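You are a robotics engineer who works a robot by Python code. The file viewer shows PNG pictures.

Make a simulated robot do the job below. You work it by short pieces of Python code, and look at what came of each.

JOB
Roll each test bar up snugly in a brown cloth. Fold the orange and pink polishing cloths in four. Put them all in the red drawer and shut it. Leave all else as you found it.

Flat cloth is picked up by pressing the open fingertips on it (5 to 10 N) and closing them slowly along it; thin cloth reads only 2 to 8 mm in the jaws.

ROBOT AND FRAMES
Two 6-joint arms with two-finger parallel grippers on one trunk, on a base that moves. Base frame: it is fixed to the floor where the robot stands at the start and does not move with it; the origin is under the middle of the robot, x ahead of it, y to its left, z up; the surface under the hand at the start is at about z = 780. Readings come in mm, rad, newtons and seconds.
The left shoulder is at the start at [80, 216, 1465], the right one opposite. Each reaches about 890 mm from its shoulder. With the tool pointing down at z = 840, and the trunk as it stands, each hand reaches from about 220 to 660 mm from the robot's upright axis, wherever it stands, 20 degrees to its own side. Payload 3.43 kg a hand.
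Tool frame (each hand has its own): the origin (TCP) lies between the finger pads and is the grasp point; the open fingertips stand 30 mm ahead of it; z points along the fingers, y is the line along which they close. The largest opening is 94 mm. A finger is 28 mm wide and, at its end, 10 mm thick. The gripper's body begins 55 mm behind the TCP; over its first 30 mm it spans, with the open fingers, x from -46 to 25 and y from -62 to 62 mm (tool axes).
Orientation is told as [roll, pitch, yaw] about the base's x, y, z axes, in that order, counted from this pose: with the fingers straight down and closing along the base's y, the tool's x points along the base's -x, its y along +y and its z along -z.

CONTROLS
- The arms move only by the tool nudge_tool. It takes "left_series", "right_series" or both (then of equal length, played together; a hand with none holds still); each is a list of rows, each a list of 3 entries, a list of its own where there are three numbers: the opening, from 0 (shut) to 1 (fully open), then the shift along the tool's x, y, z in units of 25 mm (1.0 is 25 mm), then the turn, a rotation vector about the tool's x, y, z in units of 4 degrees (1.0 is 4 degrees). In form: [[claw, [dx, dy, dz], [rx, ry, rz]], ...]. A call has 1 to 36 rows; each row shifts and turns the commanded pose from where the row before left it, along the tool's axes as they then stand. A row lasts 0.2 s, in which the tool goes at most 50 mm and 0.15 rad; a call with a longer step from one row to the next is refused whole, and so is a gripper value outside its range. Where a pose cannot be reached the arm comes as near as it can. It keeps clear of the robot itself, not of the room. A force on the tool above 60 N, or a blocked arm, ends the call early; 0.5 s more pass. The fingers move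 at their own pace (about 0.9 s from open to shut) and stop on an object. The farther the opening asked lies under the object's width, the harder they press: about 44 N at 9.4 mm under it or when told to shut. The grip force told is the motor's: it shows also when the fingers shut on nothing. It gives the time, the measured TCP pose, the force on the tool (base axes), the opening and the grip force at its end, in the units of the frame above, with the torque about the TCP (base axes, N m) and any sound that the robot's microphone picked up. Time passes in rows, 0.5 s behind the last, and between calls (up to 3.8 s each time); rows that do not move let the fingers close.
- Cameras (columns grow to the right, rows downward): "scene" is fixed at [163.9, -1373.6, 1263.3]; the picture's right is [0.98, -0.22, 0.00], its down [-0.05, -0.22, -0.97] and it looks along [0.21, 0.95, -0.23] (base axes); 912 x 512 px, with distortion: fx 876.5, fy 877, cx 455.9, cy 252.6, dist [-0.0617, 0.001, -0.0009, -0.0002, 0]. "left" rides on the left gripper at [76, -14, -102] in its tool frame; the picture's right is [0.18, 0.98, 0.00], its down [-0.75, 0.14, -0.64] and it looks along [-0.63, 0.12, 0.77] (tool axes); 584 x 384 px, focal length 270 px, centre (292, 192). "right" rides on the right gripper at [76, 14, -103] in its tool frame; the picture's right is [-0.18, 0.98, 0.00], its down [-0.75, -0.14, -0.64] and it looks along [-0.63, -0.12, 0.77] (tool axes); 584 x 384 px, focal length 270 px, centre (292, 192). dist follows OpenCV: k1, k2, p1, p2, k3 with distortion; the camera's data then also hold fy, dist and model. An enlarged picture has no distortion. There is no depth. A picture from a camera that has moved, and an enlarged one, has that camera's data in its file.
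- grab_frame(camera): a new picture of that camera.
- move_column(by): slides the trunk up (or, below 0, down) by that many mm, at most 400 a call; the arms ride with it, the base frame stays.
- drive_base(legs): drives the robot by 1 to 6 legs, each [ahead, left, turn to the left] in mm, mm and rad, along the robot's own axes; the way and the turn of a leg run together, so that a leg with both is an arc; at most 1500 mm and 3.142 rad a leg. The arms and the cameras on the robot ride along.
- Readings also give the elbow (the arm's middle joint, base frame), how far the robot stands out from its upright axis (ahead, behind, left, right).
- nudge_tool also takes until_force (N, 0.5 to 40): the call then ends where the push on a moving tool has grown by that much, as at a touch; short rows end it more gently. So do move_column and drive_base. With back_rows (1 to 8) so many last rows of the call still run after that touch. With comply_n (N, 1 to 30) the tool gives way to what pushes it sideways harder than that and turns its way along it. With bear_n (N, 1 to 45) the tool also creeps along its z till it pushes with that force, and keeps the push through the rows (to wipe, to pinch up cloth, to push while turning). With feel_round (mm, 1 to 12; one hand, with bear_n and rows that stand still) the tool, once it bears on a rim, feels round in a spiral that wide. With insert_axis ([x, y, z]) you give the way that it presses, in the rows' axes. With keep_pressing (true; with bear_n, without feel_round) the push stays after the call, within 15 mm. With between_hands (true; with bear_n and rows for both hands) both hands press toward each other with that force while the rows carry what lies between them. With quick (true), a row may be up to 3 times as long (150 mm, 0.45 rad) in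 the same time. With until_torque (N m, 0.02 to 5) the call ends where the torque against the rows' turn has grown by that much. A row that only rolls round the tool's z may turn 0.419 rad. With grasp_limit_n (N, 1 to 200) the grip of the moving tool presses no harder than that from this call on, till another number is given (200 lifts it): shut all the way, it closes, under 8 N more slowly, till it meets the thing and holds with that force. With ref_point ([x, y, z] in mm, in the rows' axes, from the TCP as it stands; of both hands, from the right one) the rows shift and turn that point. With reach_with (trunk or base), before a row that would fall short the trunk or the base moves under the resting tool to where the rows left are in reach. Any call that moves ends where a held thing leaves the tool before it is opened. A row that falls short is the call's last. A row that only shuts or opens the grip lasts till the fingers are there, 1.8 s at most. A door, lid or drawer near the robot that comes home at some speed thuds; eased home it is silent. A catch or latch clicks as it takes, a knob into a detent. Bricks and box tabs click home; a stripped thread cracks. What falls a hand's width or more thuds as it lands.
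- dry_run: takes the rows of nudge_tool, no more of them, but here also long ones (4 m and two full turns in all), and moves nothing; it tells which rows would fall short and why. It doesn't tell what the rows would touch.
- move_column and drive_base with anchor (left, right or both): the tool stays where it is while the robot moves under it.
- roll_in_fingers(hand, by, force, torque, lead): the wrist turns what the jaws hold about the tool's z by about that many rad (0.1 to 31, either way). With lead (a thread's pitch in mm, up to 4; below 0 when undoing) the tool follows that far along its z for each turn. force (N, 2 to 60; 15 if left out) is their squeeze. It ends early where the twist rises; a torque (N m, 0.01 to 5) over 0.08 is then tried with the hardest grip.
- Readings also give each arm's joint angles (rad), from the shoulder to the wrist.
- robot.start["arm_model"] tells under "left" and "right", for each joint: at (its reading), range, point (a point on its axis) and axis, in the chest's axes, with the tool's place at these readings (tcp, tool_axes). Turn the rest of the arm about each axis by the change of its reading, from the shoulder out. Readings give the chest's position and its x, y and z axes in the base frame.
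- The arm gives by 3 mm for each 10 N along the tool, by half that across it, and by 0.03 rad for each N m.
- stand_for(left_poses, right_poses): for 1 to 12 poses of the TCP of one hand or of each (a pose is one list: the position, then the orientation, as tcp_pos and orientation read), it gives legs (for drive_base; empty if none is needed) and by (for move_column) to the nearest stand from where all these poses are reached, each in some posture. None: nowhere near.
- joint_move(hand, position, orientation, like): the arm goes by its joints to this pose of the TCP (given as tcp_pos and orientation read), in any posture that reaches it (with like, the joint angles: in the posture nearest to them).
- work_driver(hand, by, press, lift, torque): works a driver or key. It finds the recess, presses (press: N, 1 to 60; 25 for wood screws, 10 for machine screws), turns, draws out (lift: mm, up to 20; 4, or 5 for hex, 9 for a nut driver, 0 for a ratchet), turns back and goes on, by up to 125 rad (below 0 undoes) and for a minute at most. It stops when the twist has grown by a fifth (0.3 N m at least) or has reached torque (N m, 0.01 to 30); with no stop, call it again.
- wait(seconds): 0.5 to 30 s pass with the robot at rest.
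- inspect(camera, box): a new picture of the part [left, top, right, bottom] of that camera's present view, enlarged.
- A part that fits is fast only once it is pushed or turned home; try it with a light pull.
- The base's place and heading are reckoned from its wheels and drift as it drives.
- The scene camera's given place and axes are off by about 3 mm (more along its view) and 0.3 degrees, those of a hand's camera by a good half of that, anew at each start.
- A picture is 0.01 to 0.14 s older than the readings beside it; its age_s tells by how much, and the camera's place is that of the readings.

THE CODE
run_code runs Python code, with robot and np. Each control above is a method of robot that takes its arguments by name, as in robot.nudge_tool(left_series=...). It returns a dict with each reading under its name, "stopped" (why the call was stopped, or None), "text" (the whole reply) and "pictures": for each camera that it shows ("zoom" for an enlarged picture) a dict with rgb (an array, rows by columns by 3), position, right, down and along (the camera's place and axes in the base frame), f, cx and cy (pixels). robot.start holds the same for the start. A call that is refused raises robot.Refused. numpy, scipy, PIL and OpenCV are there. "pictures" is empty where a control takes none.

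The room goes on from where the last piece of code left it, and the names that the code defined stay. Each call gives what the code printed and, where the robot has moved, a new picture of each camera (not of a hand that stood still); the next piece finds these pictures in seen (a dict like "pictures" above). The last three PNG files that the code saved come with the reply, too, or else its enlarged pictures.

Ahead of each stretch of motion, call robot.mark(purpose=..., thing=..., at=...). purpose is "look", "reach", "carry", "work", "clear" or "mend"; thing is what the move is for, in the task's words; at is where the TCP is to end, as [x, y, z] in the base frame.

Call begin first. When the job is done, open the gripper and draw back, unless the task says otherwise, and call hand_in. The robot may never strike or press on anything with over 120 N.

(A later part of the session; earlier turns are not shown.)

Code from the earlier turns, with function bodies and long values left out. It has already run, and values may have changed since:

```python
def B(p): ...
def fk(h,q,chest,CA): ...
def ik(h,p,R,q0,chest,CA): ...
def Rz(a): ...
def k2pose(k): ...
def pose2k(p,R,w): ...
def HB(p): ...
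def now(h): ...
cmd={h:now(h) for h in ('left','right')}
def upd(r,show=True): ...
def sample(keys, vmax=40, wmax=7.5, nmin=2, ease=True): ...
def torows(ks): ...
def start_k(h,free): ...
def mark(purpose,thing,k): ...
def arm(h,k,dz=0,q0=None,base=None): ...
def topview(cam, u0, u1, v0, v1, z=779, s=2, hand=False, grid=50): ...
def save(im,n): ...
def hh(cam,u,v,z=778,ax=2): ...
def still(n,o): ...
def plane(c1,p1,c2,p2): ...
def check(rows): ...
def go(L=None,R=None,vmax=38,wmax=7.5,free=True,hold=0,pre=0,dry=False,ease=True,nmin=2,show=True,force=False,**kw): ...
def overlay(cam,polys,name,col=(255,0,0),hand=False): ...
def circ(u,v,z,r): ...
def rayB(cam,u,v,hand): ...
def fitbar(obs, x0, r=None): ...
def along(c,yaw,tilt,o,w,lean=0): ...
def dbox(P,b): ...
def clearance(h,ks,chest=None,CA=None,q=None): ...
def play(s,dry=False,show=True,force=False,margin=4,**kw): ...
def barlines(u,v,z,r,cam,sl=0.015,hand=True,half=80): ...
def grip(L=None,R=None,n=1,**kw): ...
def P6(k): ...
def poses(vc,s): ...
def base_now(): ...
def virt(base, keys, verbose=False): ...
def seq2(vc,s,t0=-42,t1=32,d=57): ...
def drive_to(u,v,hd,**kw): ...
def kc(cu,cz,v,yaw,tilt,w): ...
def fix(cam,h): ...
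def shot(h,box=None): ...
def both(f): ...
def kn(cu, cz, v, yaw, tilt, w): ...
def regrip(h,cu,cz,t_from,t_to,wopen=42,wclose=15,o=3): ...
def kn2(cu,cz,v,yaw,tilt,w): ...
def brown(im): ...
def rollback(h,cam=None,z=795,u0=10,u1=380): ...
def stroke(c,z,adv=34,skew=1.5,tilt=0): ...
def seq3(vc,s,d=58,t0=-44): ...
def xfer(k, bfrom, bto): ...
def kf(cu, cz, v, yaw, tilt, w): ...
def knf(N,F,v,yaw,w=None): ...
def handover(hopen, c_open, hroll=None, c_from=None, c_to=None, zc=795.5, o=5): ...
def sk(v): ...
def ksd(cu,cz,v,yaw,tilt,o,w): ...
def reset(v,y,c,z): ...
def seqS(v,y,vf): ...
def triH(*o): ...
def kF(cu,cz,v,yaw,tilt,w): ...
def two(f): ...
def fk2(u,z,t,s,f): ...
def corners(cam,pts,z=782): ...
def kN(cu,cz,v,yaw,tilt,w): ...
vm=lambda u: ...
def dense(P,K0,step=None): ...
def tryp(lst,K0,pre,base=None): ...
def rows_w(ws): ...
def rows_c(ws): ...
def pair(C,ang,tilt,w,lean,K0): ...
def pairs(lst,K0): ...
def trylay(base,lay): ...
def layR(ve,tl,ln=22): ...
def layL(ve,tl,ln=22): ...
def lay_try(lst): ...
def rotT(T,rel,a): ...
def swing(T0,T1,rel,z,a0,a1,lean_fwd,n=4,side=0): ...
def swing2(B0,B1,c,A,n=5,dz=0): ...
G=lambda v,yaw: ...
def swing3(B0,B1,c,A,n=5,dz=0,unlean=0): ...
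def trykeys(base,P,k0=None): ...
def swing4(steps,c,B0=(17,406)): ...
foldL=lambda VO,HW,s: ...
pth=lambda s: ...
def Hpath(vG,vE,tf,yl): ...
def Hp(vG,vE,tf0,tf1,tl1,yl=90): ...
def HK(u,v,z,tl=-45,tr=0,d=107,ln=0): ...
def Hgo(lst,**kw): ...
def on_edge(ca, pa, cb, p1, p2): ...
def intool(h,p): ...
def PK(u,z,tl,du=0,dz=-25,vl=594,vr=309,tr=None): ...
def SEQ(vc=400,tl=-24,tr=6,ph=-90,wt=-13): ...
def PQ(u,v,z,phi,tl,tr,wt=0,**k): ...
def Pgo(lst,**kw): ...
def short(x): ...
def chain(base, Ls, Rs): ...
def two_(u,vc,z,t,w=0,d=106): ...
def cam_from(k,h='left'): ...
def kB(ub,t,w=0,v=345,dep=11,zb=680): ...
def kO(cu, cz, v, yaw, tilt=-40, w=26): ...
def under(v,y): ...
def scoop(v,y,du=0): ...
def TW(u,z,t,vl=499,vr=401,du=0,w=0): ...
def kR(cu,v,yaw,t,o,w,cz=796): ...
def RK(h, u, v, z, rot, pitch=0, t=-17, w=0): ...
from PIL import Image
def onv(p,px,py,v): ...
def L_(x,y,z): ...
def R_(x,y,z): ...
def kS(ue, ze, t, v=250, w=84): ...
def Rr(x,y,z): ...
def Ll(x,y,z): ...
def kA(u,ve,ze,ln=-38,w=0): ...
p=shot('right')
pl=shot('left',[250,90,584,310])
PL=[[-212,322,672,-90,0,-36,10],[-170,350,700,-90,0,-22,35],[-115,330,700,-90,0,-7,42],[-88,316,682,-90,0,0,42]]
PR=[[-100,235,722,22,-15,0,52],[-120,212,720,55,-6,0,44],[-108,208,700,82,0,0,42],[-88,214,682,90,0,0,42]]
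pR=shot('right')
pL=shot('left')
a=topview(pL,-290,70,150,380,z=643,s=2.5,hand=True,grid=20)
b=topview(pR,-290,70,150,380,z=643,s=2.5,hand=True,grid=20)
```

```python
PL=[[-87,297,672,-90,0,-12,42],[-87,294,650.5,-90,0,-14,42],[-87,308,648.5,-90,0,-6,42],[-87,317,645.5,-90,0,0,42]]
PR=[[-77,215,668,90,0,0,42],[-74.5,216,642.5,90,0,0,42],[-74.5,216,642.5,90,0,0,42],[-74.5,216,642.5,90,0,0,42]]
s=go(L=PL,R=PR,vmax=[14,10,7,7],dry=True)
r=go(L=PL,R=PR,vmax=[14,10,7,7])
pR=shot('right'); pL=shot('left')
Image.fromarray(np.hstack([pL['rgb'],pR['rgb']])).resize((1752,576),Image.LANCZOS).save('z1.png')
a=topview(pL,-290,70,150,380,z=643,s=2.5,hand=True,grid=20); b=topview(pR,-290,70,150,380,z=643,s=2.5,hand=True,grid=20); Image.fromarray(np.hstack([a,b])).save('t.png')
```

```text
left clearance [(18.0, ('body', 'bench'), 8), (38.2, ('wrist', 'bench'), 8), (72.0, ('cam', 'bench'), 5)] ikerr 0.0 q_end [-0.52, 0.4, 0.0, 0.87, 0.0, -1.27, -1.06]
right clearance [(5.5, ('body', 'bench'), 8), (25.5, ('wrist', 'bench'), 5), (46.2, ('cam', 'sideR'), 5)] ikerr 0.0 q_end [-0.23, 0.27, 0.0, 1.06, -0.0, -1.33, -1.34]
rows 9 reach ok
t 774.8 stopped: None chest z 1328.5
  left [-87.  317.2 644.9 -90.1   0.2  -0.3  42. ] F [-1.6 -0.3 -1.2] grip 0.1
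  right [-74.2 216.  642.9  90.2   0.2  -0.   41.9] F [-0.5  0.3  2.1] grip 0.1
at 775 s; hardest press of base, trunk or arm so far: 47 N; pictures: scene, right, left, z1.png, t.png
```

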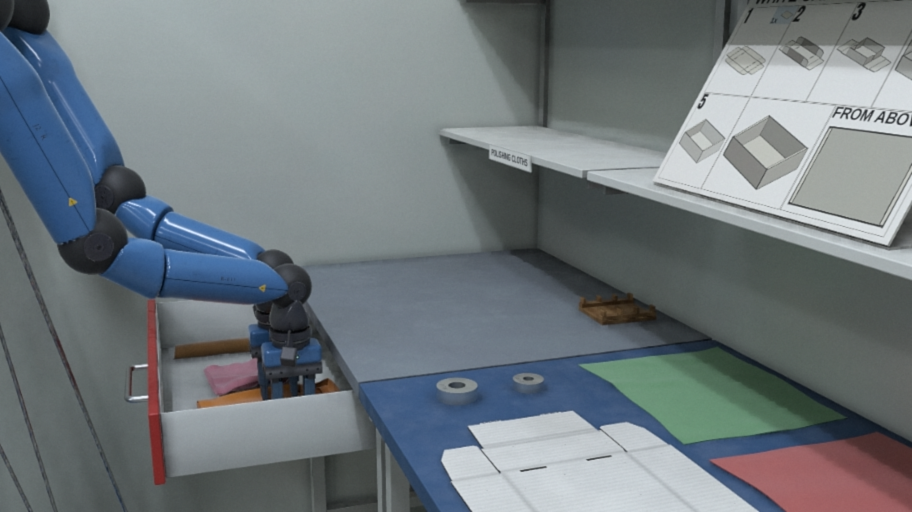

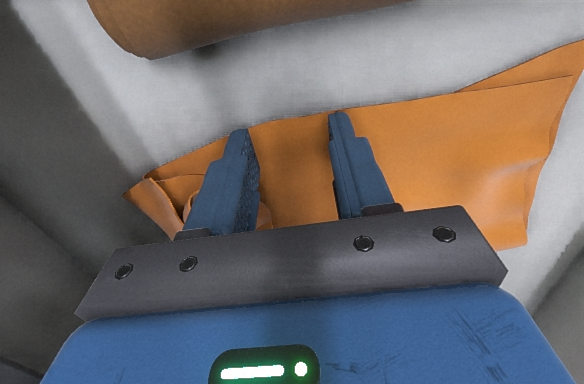

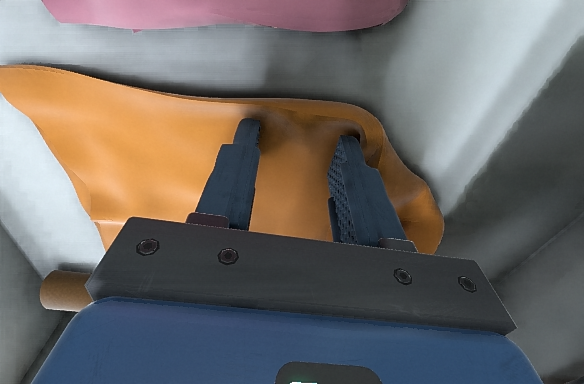

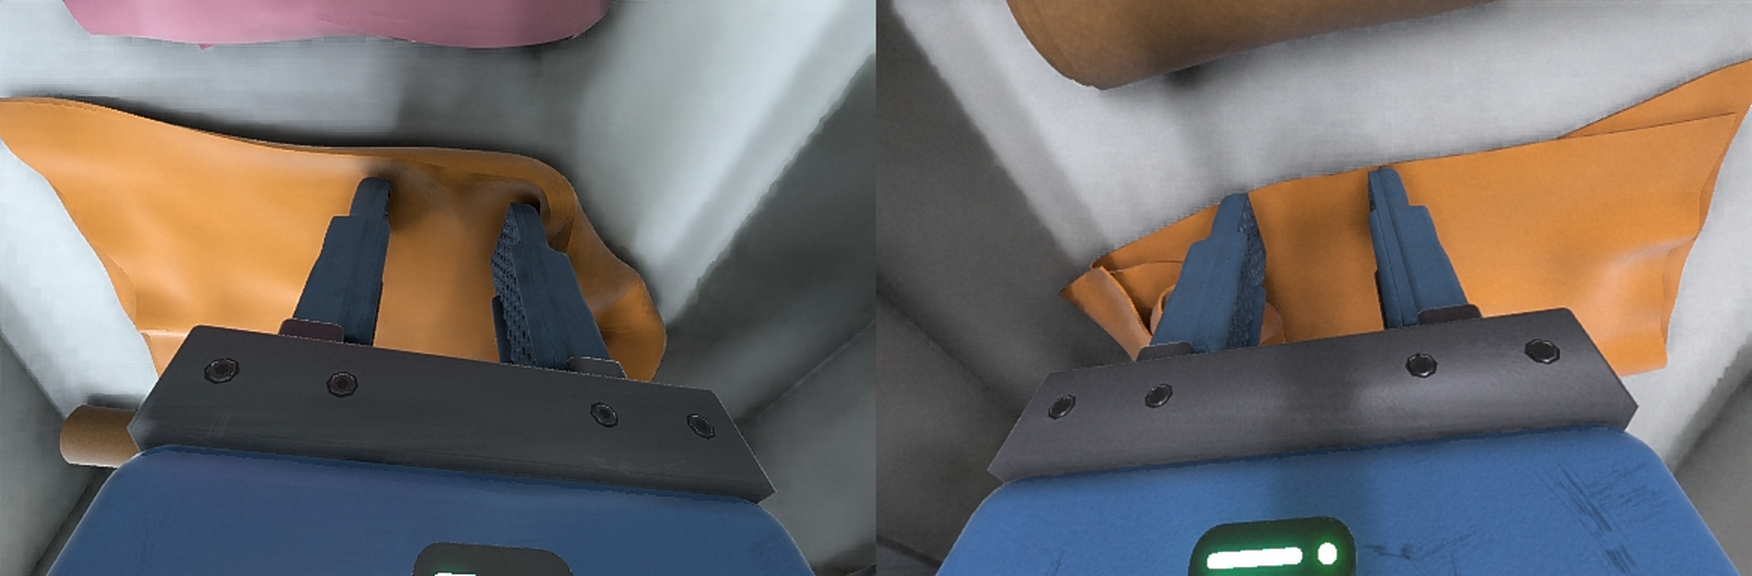

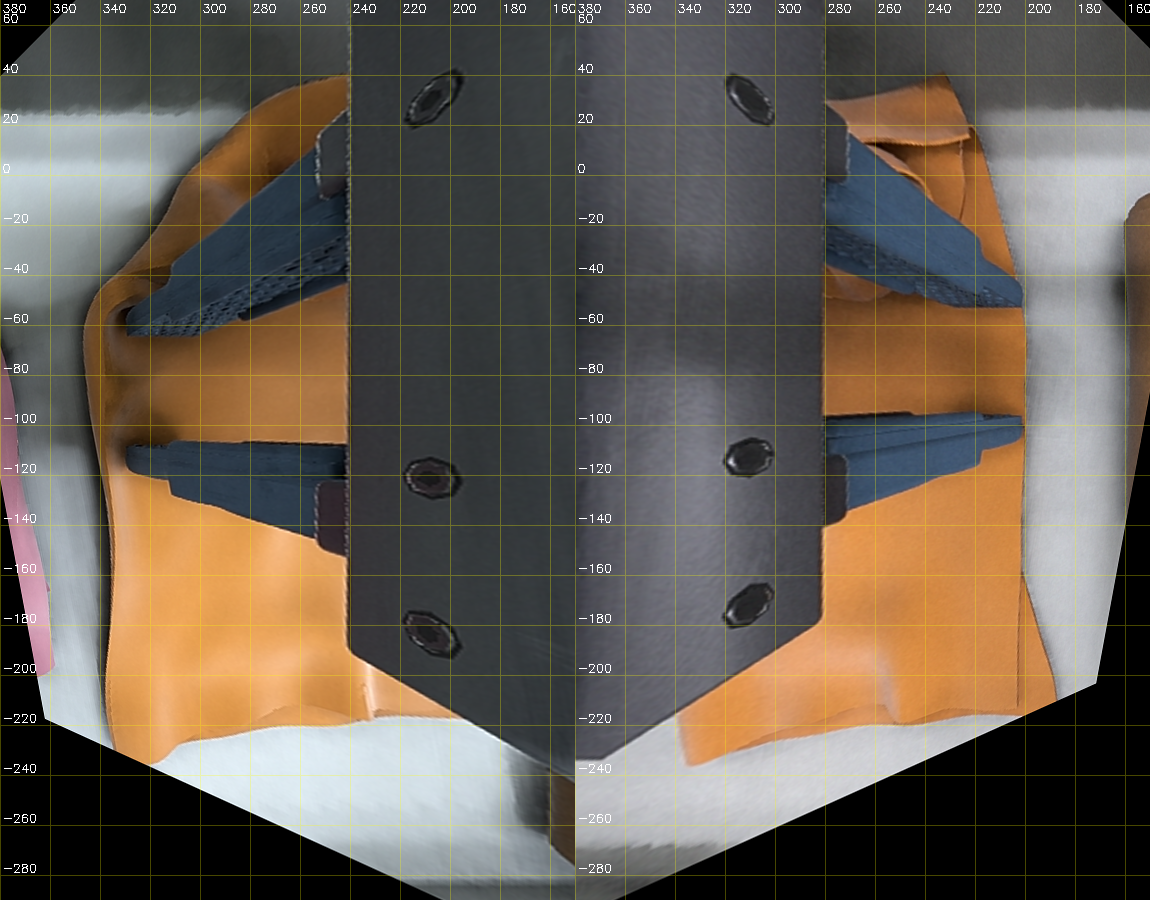

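```python
zr=shot('right',[180,50,520,200]); Image.fromarray(zr['rgb']).resize((1168,768),Image.LANCZOS).save('z2.png')
ws=[42,42,42,42,38,34,30,26,22,18,14,9,0,0,0]
r=upd(robot.nudge_tool(left_series=rows_c(ws),right_series=rows_c(ws),bear_n=7))
for h in cmd: cmd[h][:6]=now(h)[:6]; cmd[h][6]=0
pR=shot('right'); pL=shot('left')
Image.fromarray(np.hstack([pL['rgb'],pR['rgb']])).resize((1752,576),Image.LANCZOS).save('z1.png')
a=topview(pL,-290,70,150,380,z=643,s=2.5,hand=True,grid=20); b=topview(pR,-290,70,150,380,z=643,s=2.5,hand=True,grid=20); Image.fromarray(np.hstack([a,b])).save('t.png')
```

```text
t 795.2 stopped: None chest z 1328.6
  left [-85.6 316.  641.4 -90.   -0.1  -0.5   2.6] F [-1.3  0.8  7.1] grip 12.8
  right [-73.7 217.1 642.3  89.8  -0.1   0.6   8.7] F [-1.   1.5  6.8] grip 7.2
at 795 s; hardest press of base, trunk or arm so far: 47 N; pictures: scene, right, left, z2.png, z1.png, t.png
```

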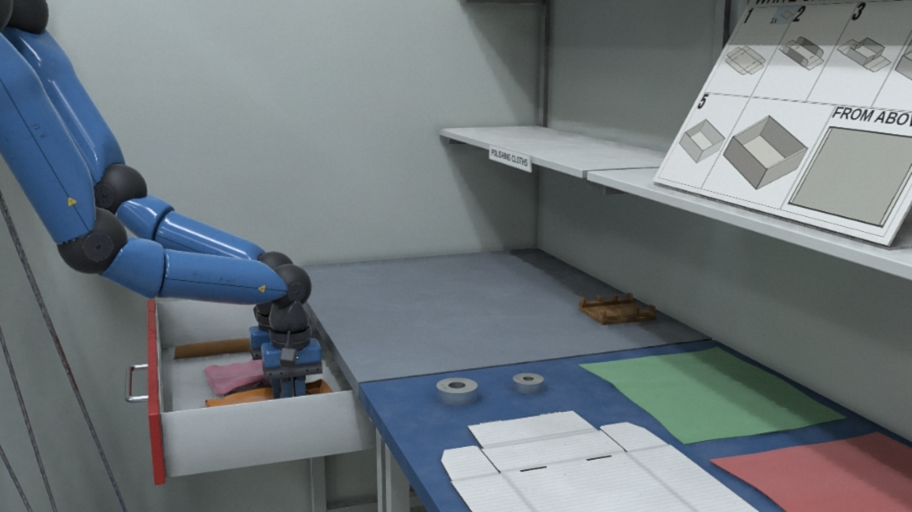

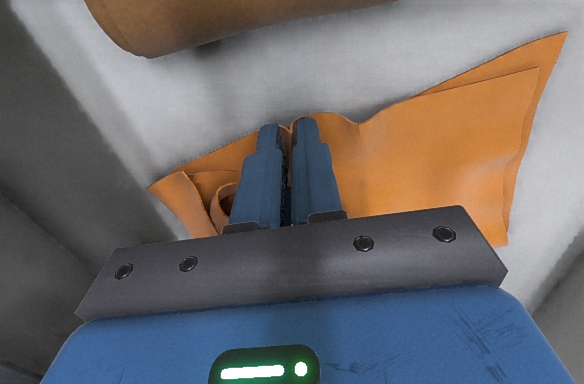

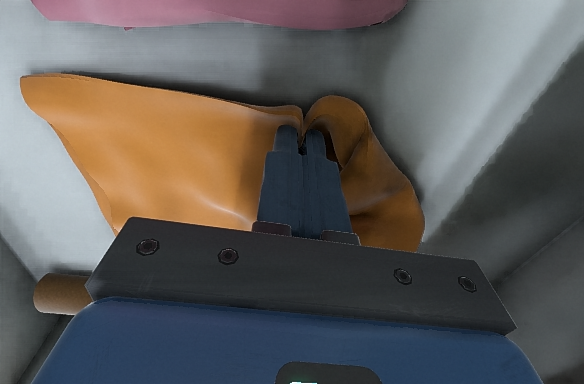

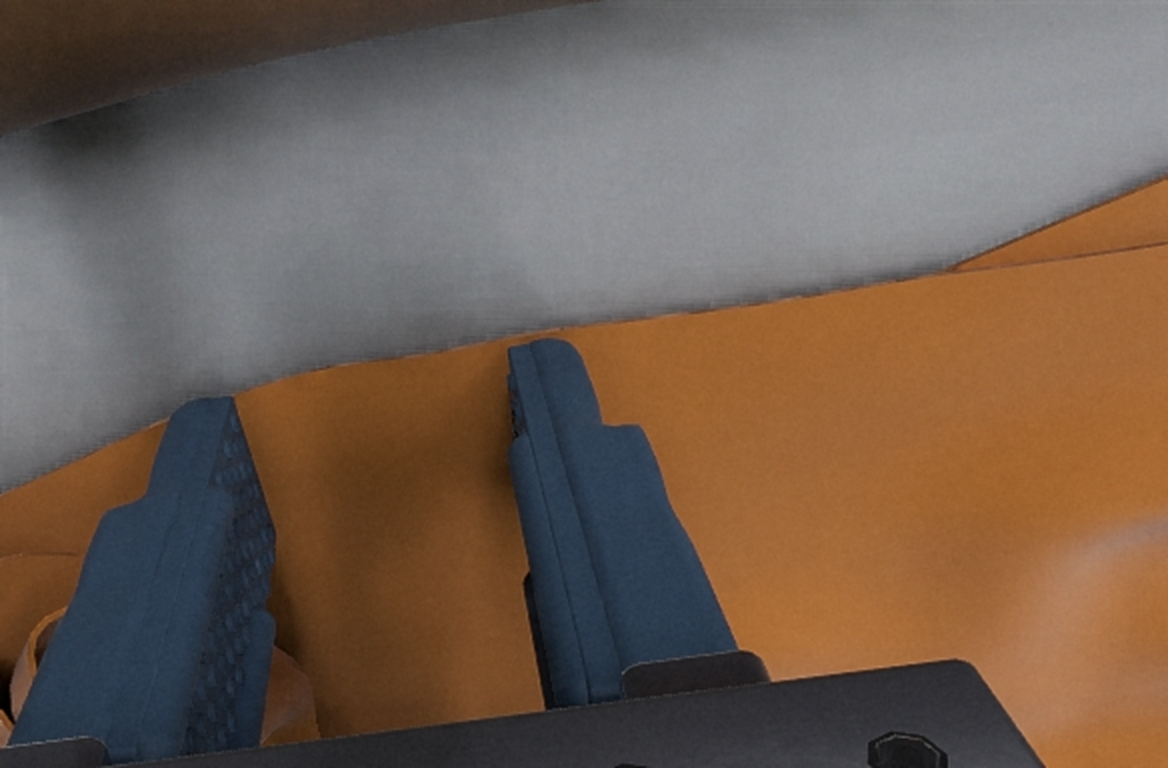

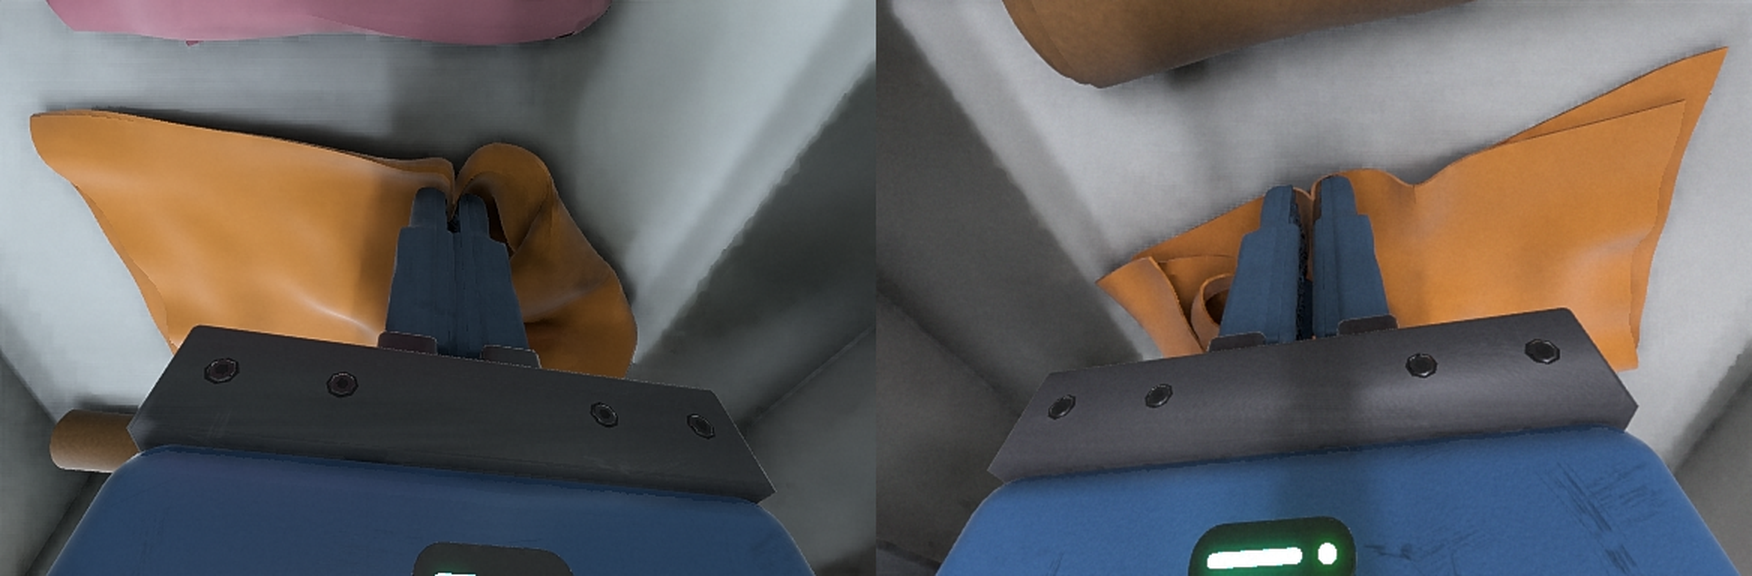

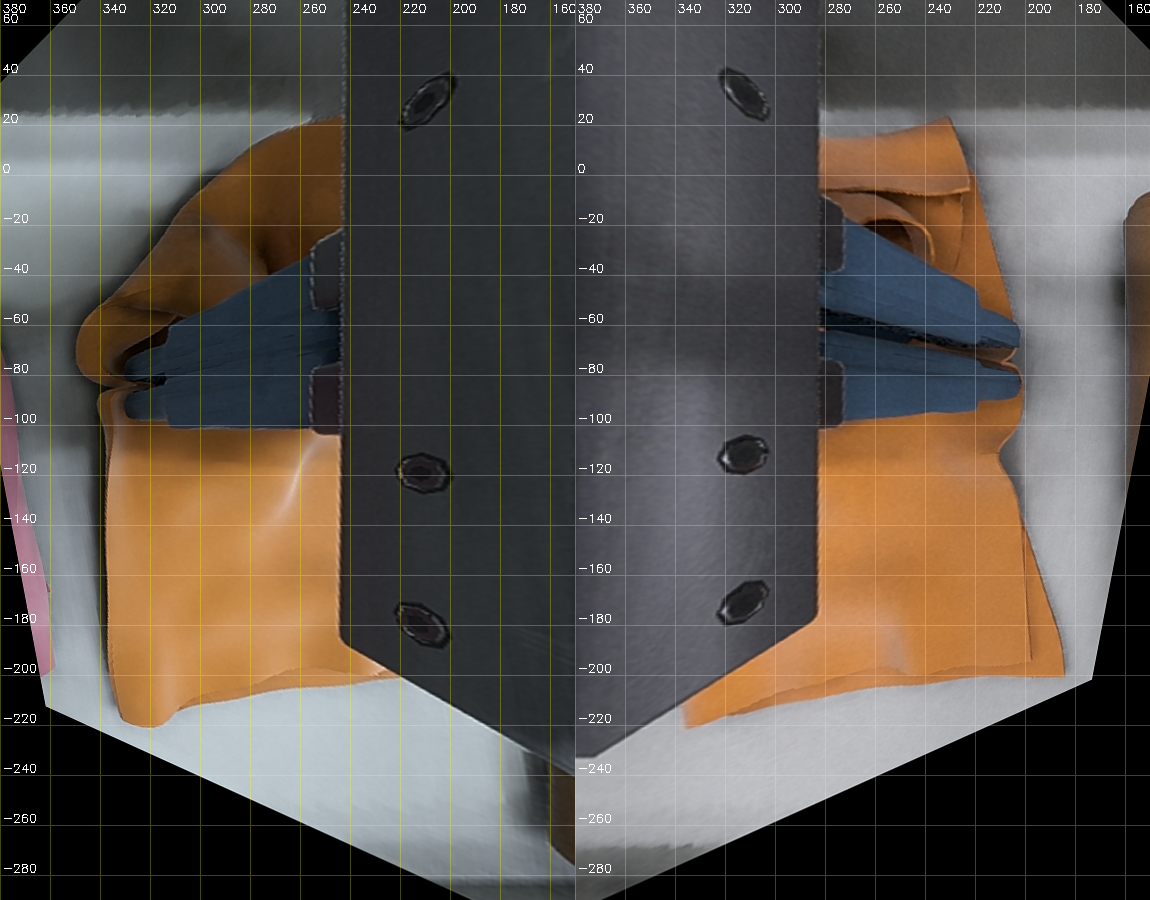

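```python
print(r['text'])
zr=shot('right',[235,95,385,194]); Image.fromarray(zr['rgb']).resize((1168,768),Image.LANCZOS).save('z2.png')
zl=shot('left',[245,80,385,172]); Image.fromarray(zl['rgb']).resize((1168,768),Image.LANCZOS).save('z1.png')
```

```text
time_s: 795.2
left_tcp_pos: [175.3, 150.8, 671.4]
left_orientation: [0.002, -0.009, -1.468]
left_wrist_force: [-1.4, 0.7, 7.1]
left_torque: [-0.3, -0.34, -0.01]
left_gripper_width: 2.6
left_finger_force: 12.8
left_joint angles: [-0.513, 0.414, 0.0, 0.836, 0.007, -1.244, -1.061]
left_elbow: [-90.0, 267.0, 1012.0]
right_tcp_pos: [197.4, 53.0, 672.3]
right_orientation: [-0.002, -0.011, 1.67]
right_wrist_force: [-1.1, 1.4, 6.8]
right_torque: [-0.04, 0.05, -0.23]
right_gripper_width: 8.7
right_finger_force: 7.2
right_joint angles: [-0.229, 0.271, 0.0, 1.056, 0.01, -1.325, -1.34]
right_elbow: [-85.0, -47.0, 989.0]
left joints allow a turn about the tool's z of: [1.92, -2.618]
right joints allow a turn about the tool's z of: [2.443, -1.571]
trunk travel left (down, up): [-660.0, 180.0]
robot x, y, heading: [-309.3, 115.5, 0.107]
stands out: [550.0, 380.0, 350.0, 360.0]
chest position: [-313.3, 115.8, 1328.6]
chest axes: [[0.9946, 0.1041, 0.0011], [-0.1041, 0.9946, -0.0001], [-0.0011, 0.0, 1.0]]
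hardest press of base, trunk or arm so far: 47 N
stops so far: 2
at 795 s; hardest press of base, trunk or arm so far: 47 N; pictures: z2.png, z1.png
```

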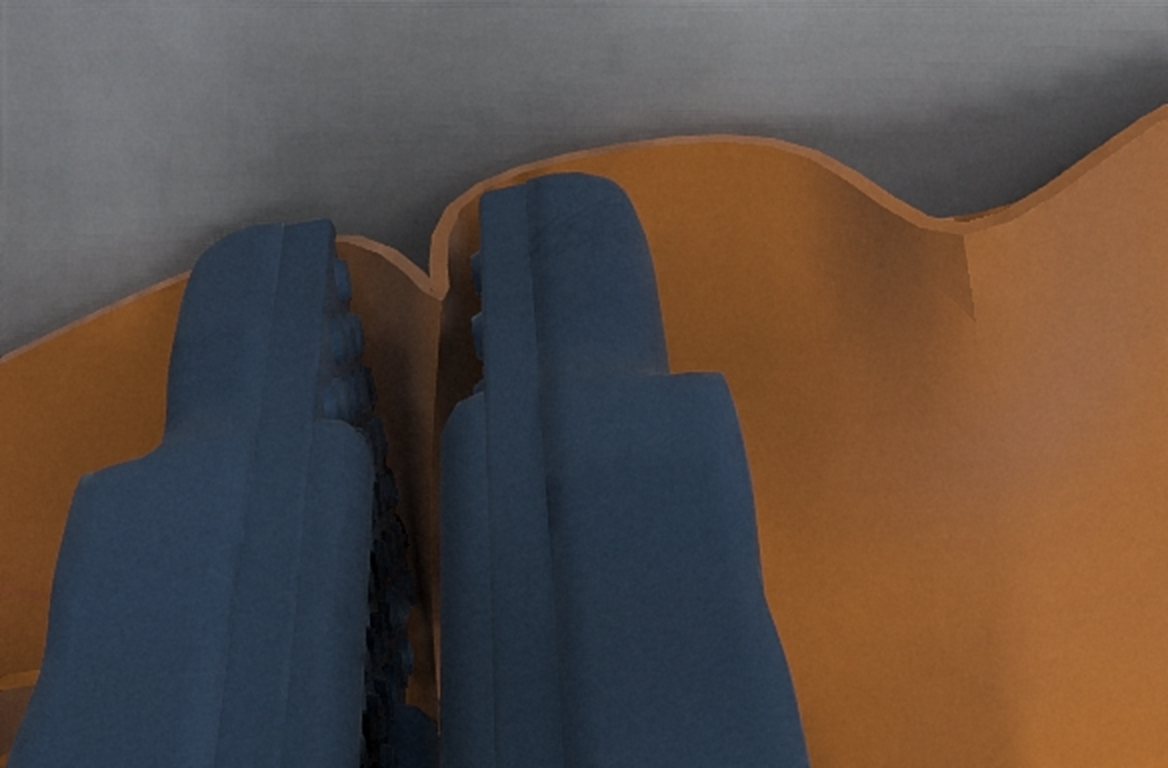

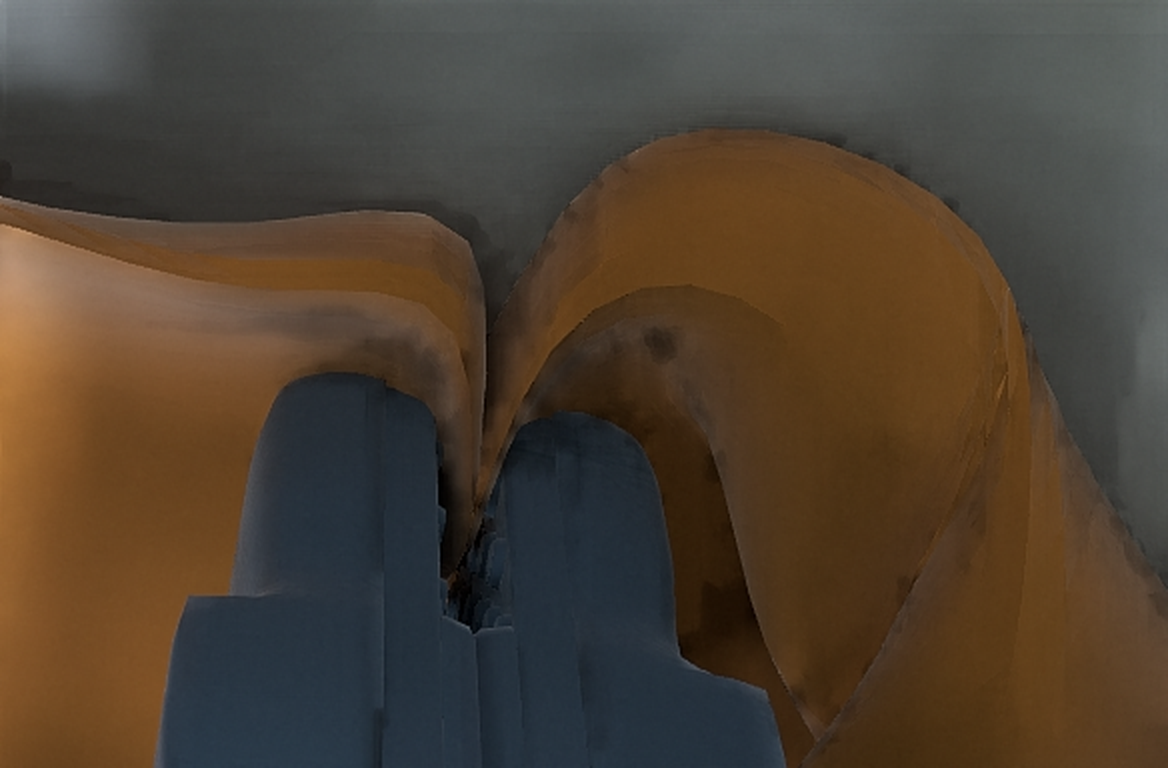

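```python
r=grip(L=0,R=0)
zr=shot('right',[235,95,385,194]); Image.fromarray(zr['rgb']).resize((1168,768),Image.LANCZOS).save('z2.png')
```

```text
t 795.5 stopped: None chest z 1328.6
  left [-85.6 316.  641.4 -90.   -0.1  -0.5   2.6] F [-1.2  0.7  7. ] grip 12.6
  right [-73.7 217.1 642.4  89.8  -0.1   0.6   8.7] F [-0.9  1.5  6.8] grip 7.6
  > left_mean force: [-1.29, 0.66, 7.03]
  > right_mean force: [-1.09, 1.35, 6.78]
at 796 s; hardest press of base, trunk or arm so far: 47 N; pictures: scene, z2.png
```

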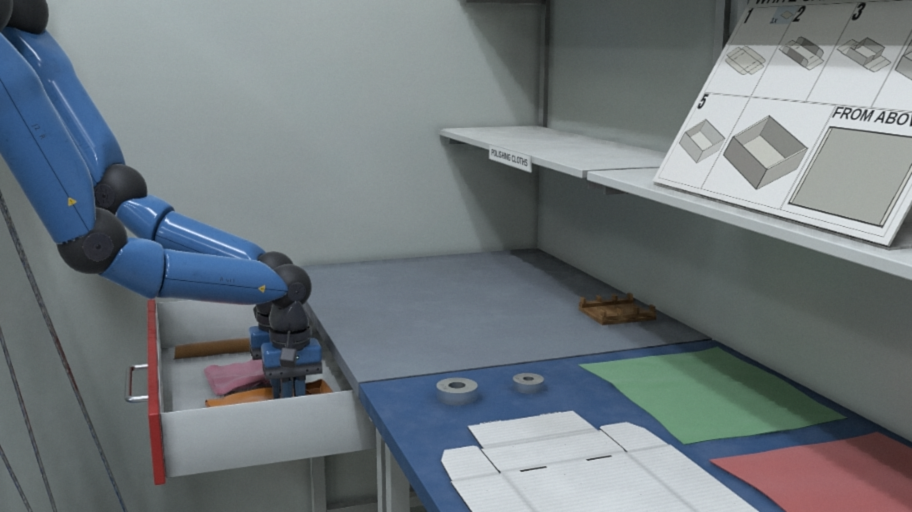

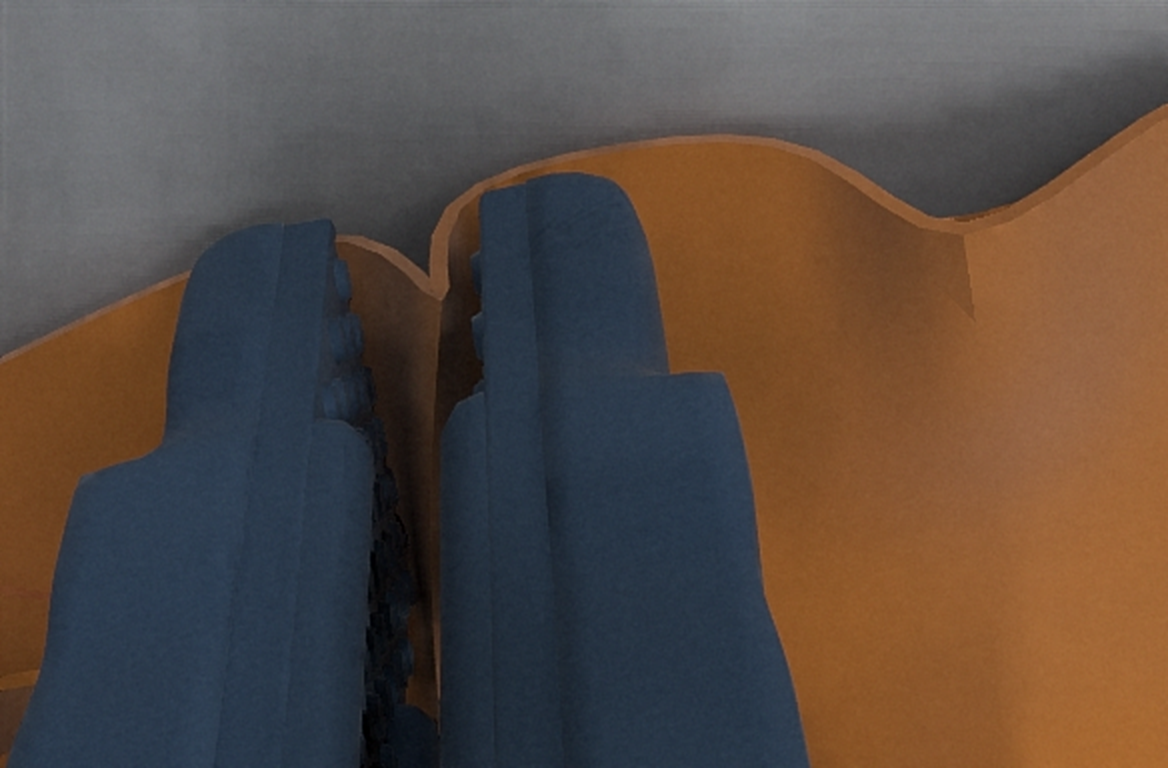

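```python
r=upd(robot.nudge_tool(left_series=rows_c([0,0,0]),right_series=rows_c([0,0,0]),grasp_limit_n=200))
print([l for l in r['text'].split('\n') if 'joint' not in l and 'chest' not in l])
```

```text
t 796.4 stopped: None chest z 1328.6
  left [-85.7 316.  641.4 -90.   -0.1  -0.5   2.6] F [-0.8  0.8  6.6] grip 12.6
  right [-73.7 217.1 642.2  89.8  -0.1   0.6   8.8] F [-1.6  1.2  9.3] grip 7.7
['time_s: 796.4', 'left_tcp_pos: [175.2, 150.8, 671.4]', 'left_orientation: [0.002, -0.009, -1.468]', 'left_wrist_force: [-0.9, 0.7, 6.6]', 'left_torque: [-0.31, -0.34, -0.01]', 'left_gripper_width: 2.6', 'left_finger_force: 12.6', 'left_elbow: [-90.0, 267.0, 1012.0]', 'right_tcp_pos: [197.4, 53.0, 672.2]', 'right_orientation: [-0.002, -0.011, 1.67]', 'right_wrist_force: [-1.7, 1.0, 9.3]', 'right_torque: [-0.02, 0.09, -0.22]', 'right_gripper_width: 8.8', 'right_finger_force: 7.7', 'right_elbow: [-84.0, -47.0, 990.0]', 'trunk travel left (down, up): [-660.0, 180.0]', 'robot x, y, heading: [-309.3, 115.5, 0.107]', 'stands out: [550.0, 380.0, 350.0, 360.0]', 'hardest press of base, trunk or arm so far: 47 N', 'stops so far: 2']
at 796 s; hardest press of base, trunk or arm so far: 47 N; pictures: scene
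```

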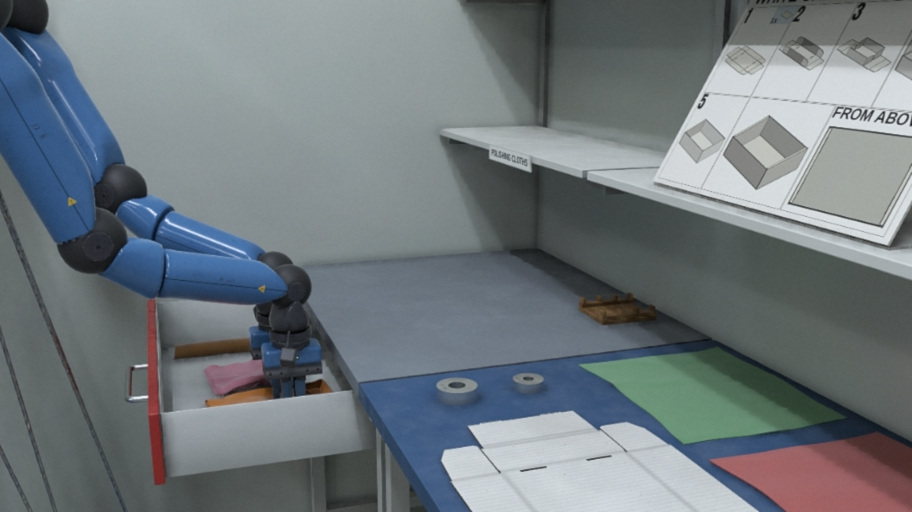

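```python
r=grip(L=4.5,R=4.5)
r=grip(L=0,R=0)
zr=shot('right',[235,95,385,194]); Image.fromarray(zr['rgb']).resize((1168,768),Image.LANCZOS).save('z2.png')
```

```text
t 798.1 stopped: None chest z 1328.5
  left [-84.1 315.2 642.  -90.   -0.1  -0.5   4.9] F [-1.3  1.3  0.4] grip 0.8
  right [-73.1 217.4 642.9  89.9   0.1   0.8   6.1] F [ 0.3  0.8 -0.4] grip 6.2
  > left_mean force: [-1.47, 1.04, 0.5]
  > right_mean force: [0.15, 0.83, -0.28]
t 803.4 stopped: None chest z 1328.5
  left [-84.6 315.3 642.1 -90.   -0.1  -0.5   2.1] F [-0.6  1.1  0.3] grip 43.8
  right [-73.2 217.4 642.8  89.9  -0.    0.8   6.1] F [ 0.3  0.9 -0.1] grip 6.4
  > left_mean force: [-0.88, 1.02, 0.29]
  > right_mean force: [0.13, 0.9, -0.16]
at 803 s; hardest press of base, trunk or arm so far: 47 N; pictures: scene, z2.png
```

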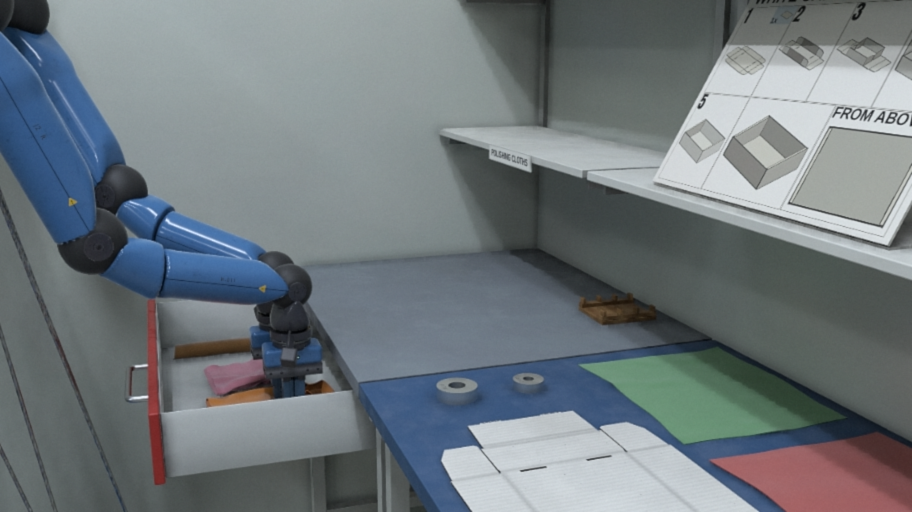

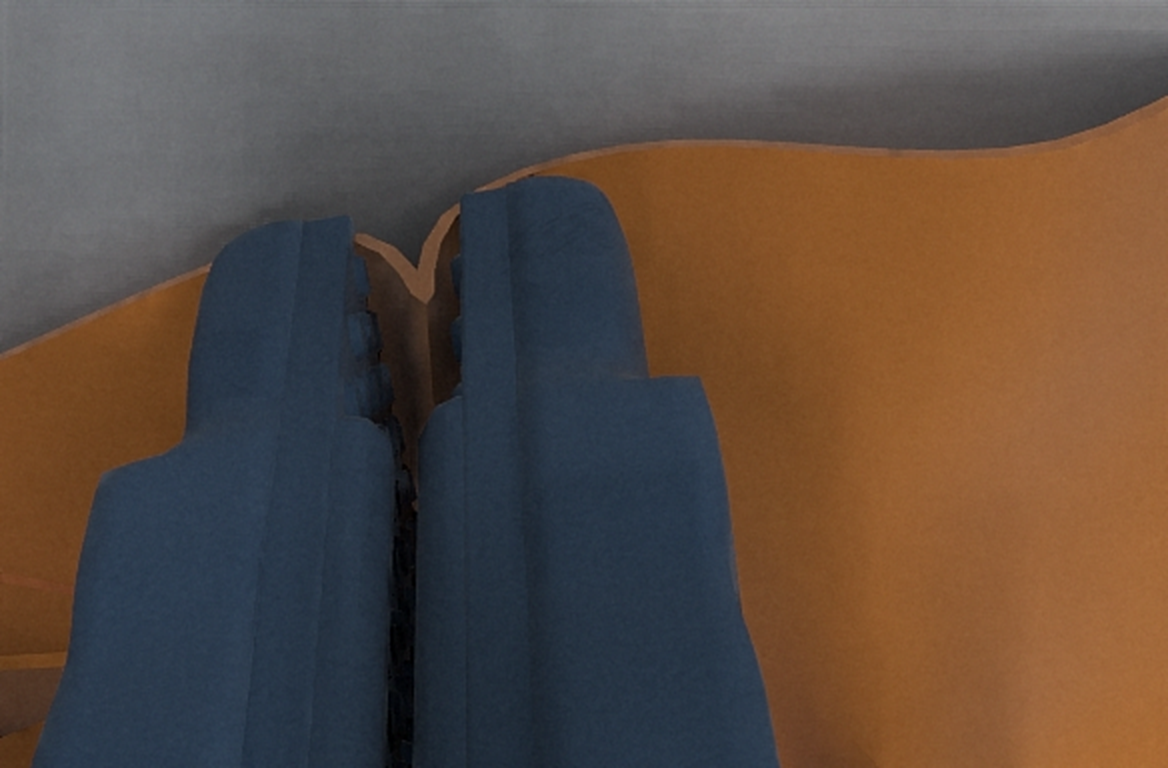

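```python
print([l for l in r['text'].split('\n') if 'joint' not in l and 'chest' not in l])
r=grip(R=0)
print([l for l in r['text'].split('\n') if 'joint' not in l and 'chest' not in l])
```

```text
['time_s: 803.4', 'left_tcp_pos: [176.4, 150.2, 672.1]', 'left_orientation: [0.002, -0.009, -1.468]', 'left_wrist_force: [-0.7, 1.0, 0.3]', 'left_mean force: [-0.88, 1.02, 0.29]', 'left_torque: [-0.28, -0.16, 0.11]', 'left_gripper_width: 2.1', 'left_finger_force: 43.8', 'left_elbow: [-91.0, 268.0, 1011.0]', 'right_tcp_pos: [197.9, 53.3, 672.8]', 'right_orientation: [0.0, -0.014, 1.672]', 'right_wrist_force: [0.2, 0.9, -0.1]', 'right_mean force: [0.13, 0.9, -0.16]', 'right_torque: [-0.34, 0.04, -0.03]', 'right_gripper_width: 6.1', 'right_finger_force: 6.4', 'right_elbow: [-85.0, -47.0, 989.0]', 'trunk travel left (down, up): [-660.0, 180.0]', 'robot x, y, heading: [-309.3, 115.5, 0.107]', 'stands out: [550.0, 380.0, 350.0, 360.0]', 'hardest press of base, trunk or arm so far: 47 N', 'stops so far: 2']
t 803.7 stopped: None chest z 1328.5
  left [-84.6 315.3 642.1 -90.   -0.1  -0.5   2.1] F [-0.7  1.   0.2] grip 44.0
  right [-73.2 217.4 642.8  89.9  -0.    0.8   6.1] F [ 0.2  0.9 -0.1] grip 6.1
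  > left_mean force: [-0.78, 0.94, 0.31]
  > right_mean force: [0.16, 0.91, -0.06]
['time_s: 803.7', 'left_tcp_pos: [176.4, 150.2, 672.1]', 'left_orientation: [0.002, -0.009, -1.468]', 'left_wrist_force: [-0.8, 0.9, 0.2]', 'left_mean force: [-0.78, 0.94, 0.31]', 'left_torque: [-0.28, -0.16, 0.1]', 'left_gripper_width: 2.1', 'left_finger_force: 44.0', 'left_elbow: [-91.0, 268.0, 1011.0]', 'right_tcp_pos: [197.9, 53.3, 672.8]', 'right_orientation: [0.0, -0.014, 1.672]', 'right_wrist_force: [0.1, 0.9, -0.1]', 'right_mean force: [0.16, 0.91, -0.06]', 'right_torque: [-0.34, 0.03, -0.03]', 'right_gripper_width: 6.1', 'right_finger_force: 6.1', 'right_elbow: [-85.0, -47.0, 989.0]', 'trunk travel left (down, up): [-660.0, 180.0]', 'robot x, y, heading: [-309.3, 115.5, 0.107]', 'stands out: [550.0, 380.0, 350.0, 360.0]', 'hardest press of base, trunk or arm so far: 47 N', 'stops so far: 2']
at 804 s; hardest press of base, trunk or arm so far: 47 N; pictures: scene
```

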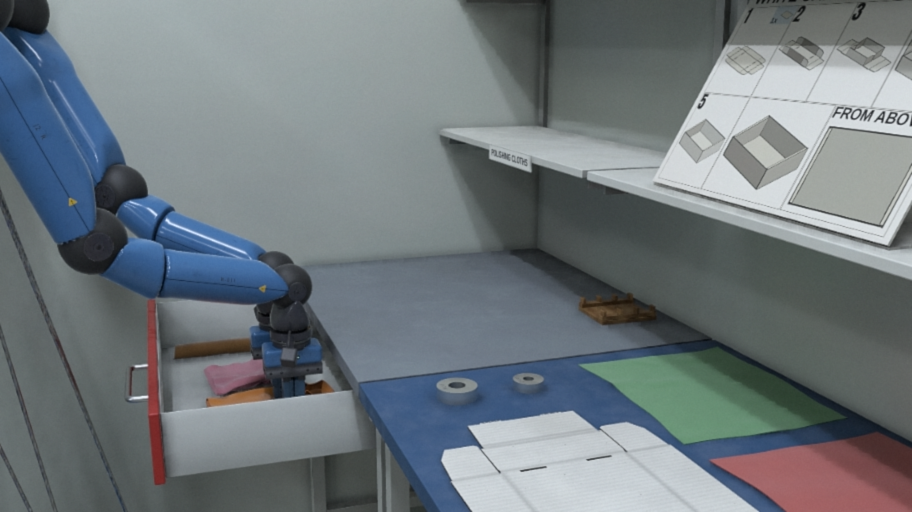

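```python
def TO(u,z,t,vl=315.5,vr=216.5,du=0,w=0): return [u,vl,z,-90,t,0,w],[u+du,vr,z,90,t,0,w]
print(now('left'),now('right'))
full=[TO(-96,662,0,du=6),TO(-118,695,-3),TO(-175,780,-14),TO(-205,822,-22),TO(-228,800,-22),TO(-215,770,-18),TO(-160,712,-9),TO(-100,660,0),TO(-84,647,0)]
print(virt(list(base_now()),{'left':[p[0] for p in full],'right':[p[1] for p in full]}))
r=Pgo(full[:2],vmax=[14,18])
pR=shot('right'); pL=shot('left')
Image.fromarray(np.hstack([pL['rgb'],pR['rgb']])).resize((1752,576),Image.LANCZOS).save('z1.png')
zs=shot('scene',[190,335,350,425]); Image.fromarray(zs['rgb']).save('z3.png')
```

```text
[-84.6 315.3 642.1 -90.   -0.1  -0.5   2.1] [-73.2 217.4 642.8  89.9  -0.    0.8   6.1]
['every row is in reach']
t 805.4 stopped: None chest z 1328.5
  left [-120.7  317.7  690.3  -90.    -2.5    0.4    2.1] F [-0.9  0.2  1.1] grip 44.1
  right [-119.3  215.8  690.4   90.    -3.    -0.7    6.1] F [ 0.3  1.8 -0.7] grip 6.4
at 806 s; hardest press of base, trunk or arm so far: 47 N; pictures: scene, right, left, z1.png, z3.png
```

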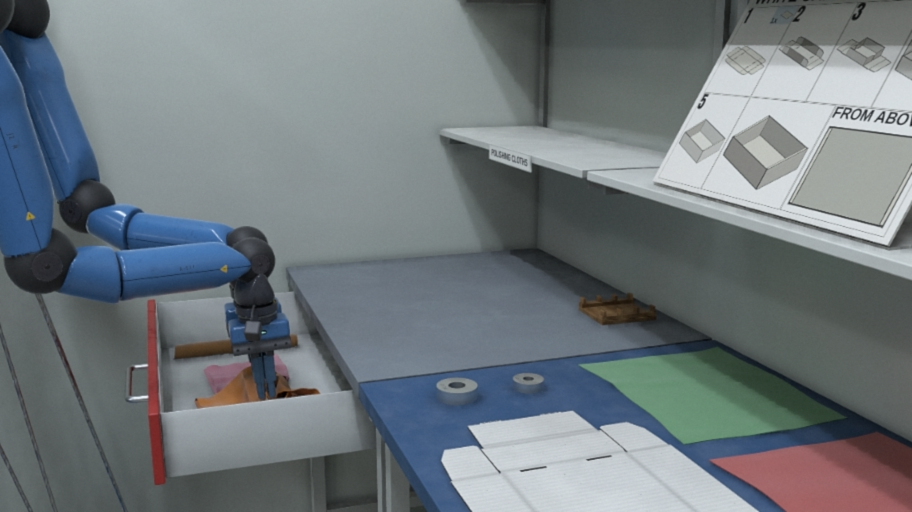

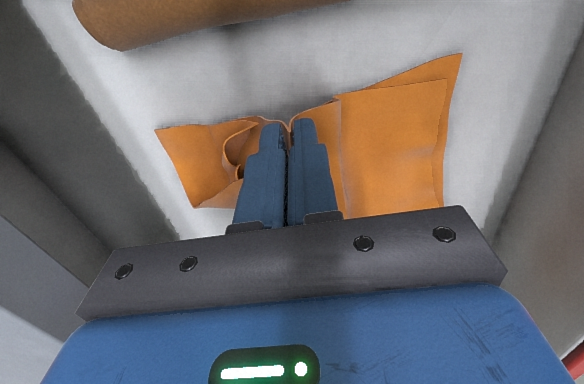

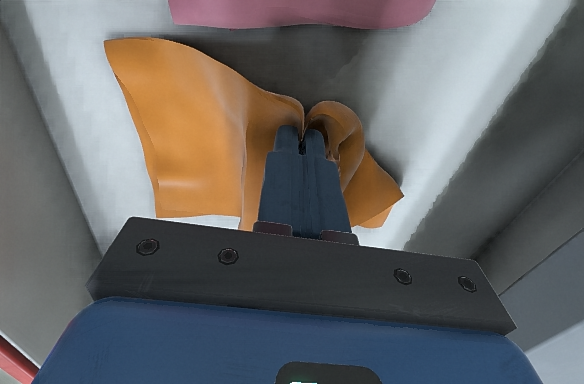

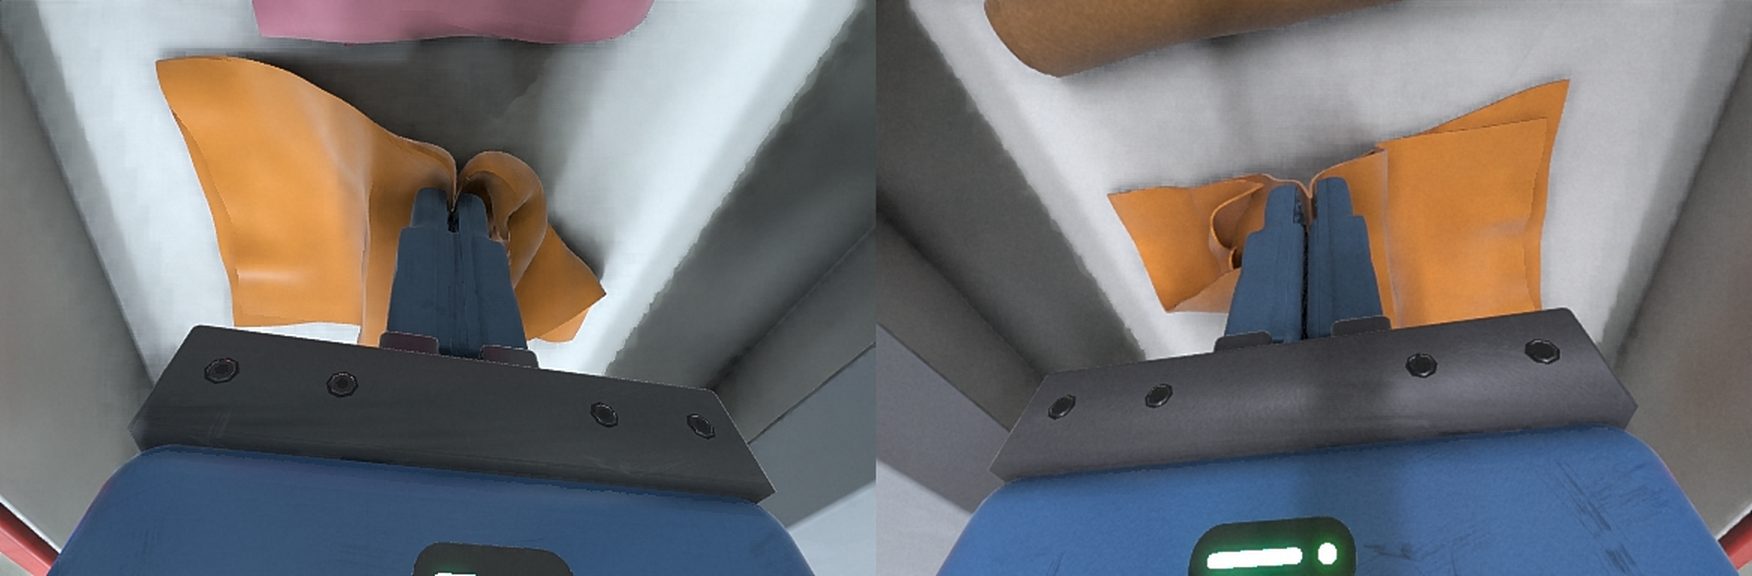

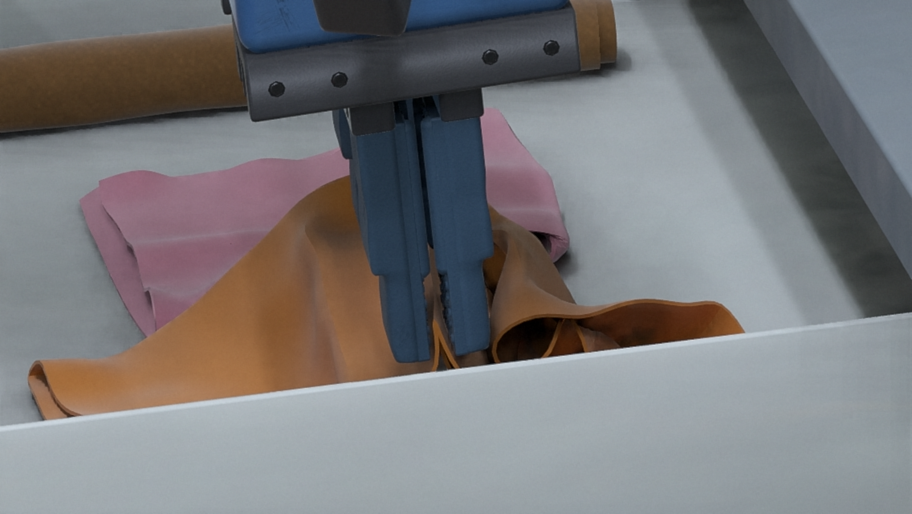

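```python
r=Pgo([TO(-160,770,-12,vl=317,vr=216),TO(-200,838,-22,vl=317,vr=216)],vmax=30)
pR=shot('right'); pL=shot('left')
Image.fromarray(np.hstack([pL['rgb'],pR['rgb']])).resize((1752,576),Image.LANCZOS).save('z1.png')
zs=shot('scene',[110,280,350,415]); Image.fromarray(zs['rgb']).save('z3.png')
```

```text
t 807.6 stopped: None chest z 1328.5
  left [-200.9  317.3  837.8  -90.   -22.    -0.1    2.1] F [ 2.2 -0.5 -3. ] grip 43.9
  right [-200.   215.6  838.2   90.1  -22.2    0.2    5.9] F [-0.7  1.9  0.9] grip 5.2
at 809 s; hardest press of base, trunk or arm so far: 47 N; pictures: scene, right, left, z1.png, z3.png
```

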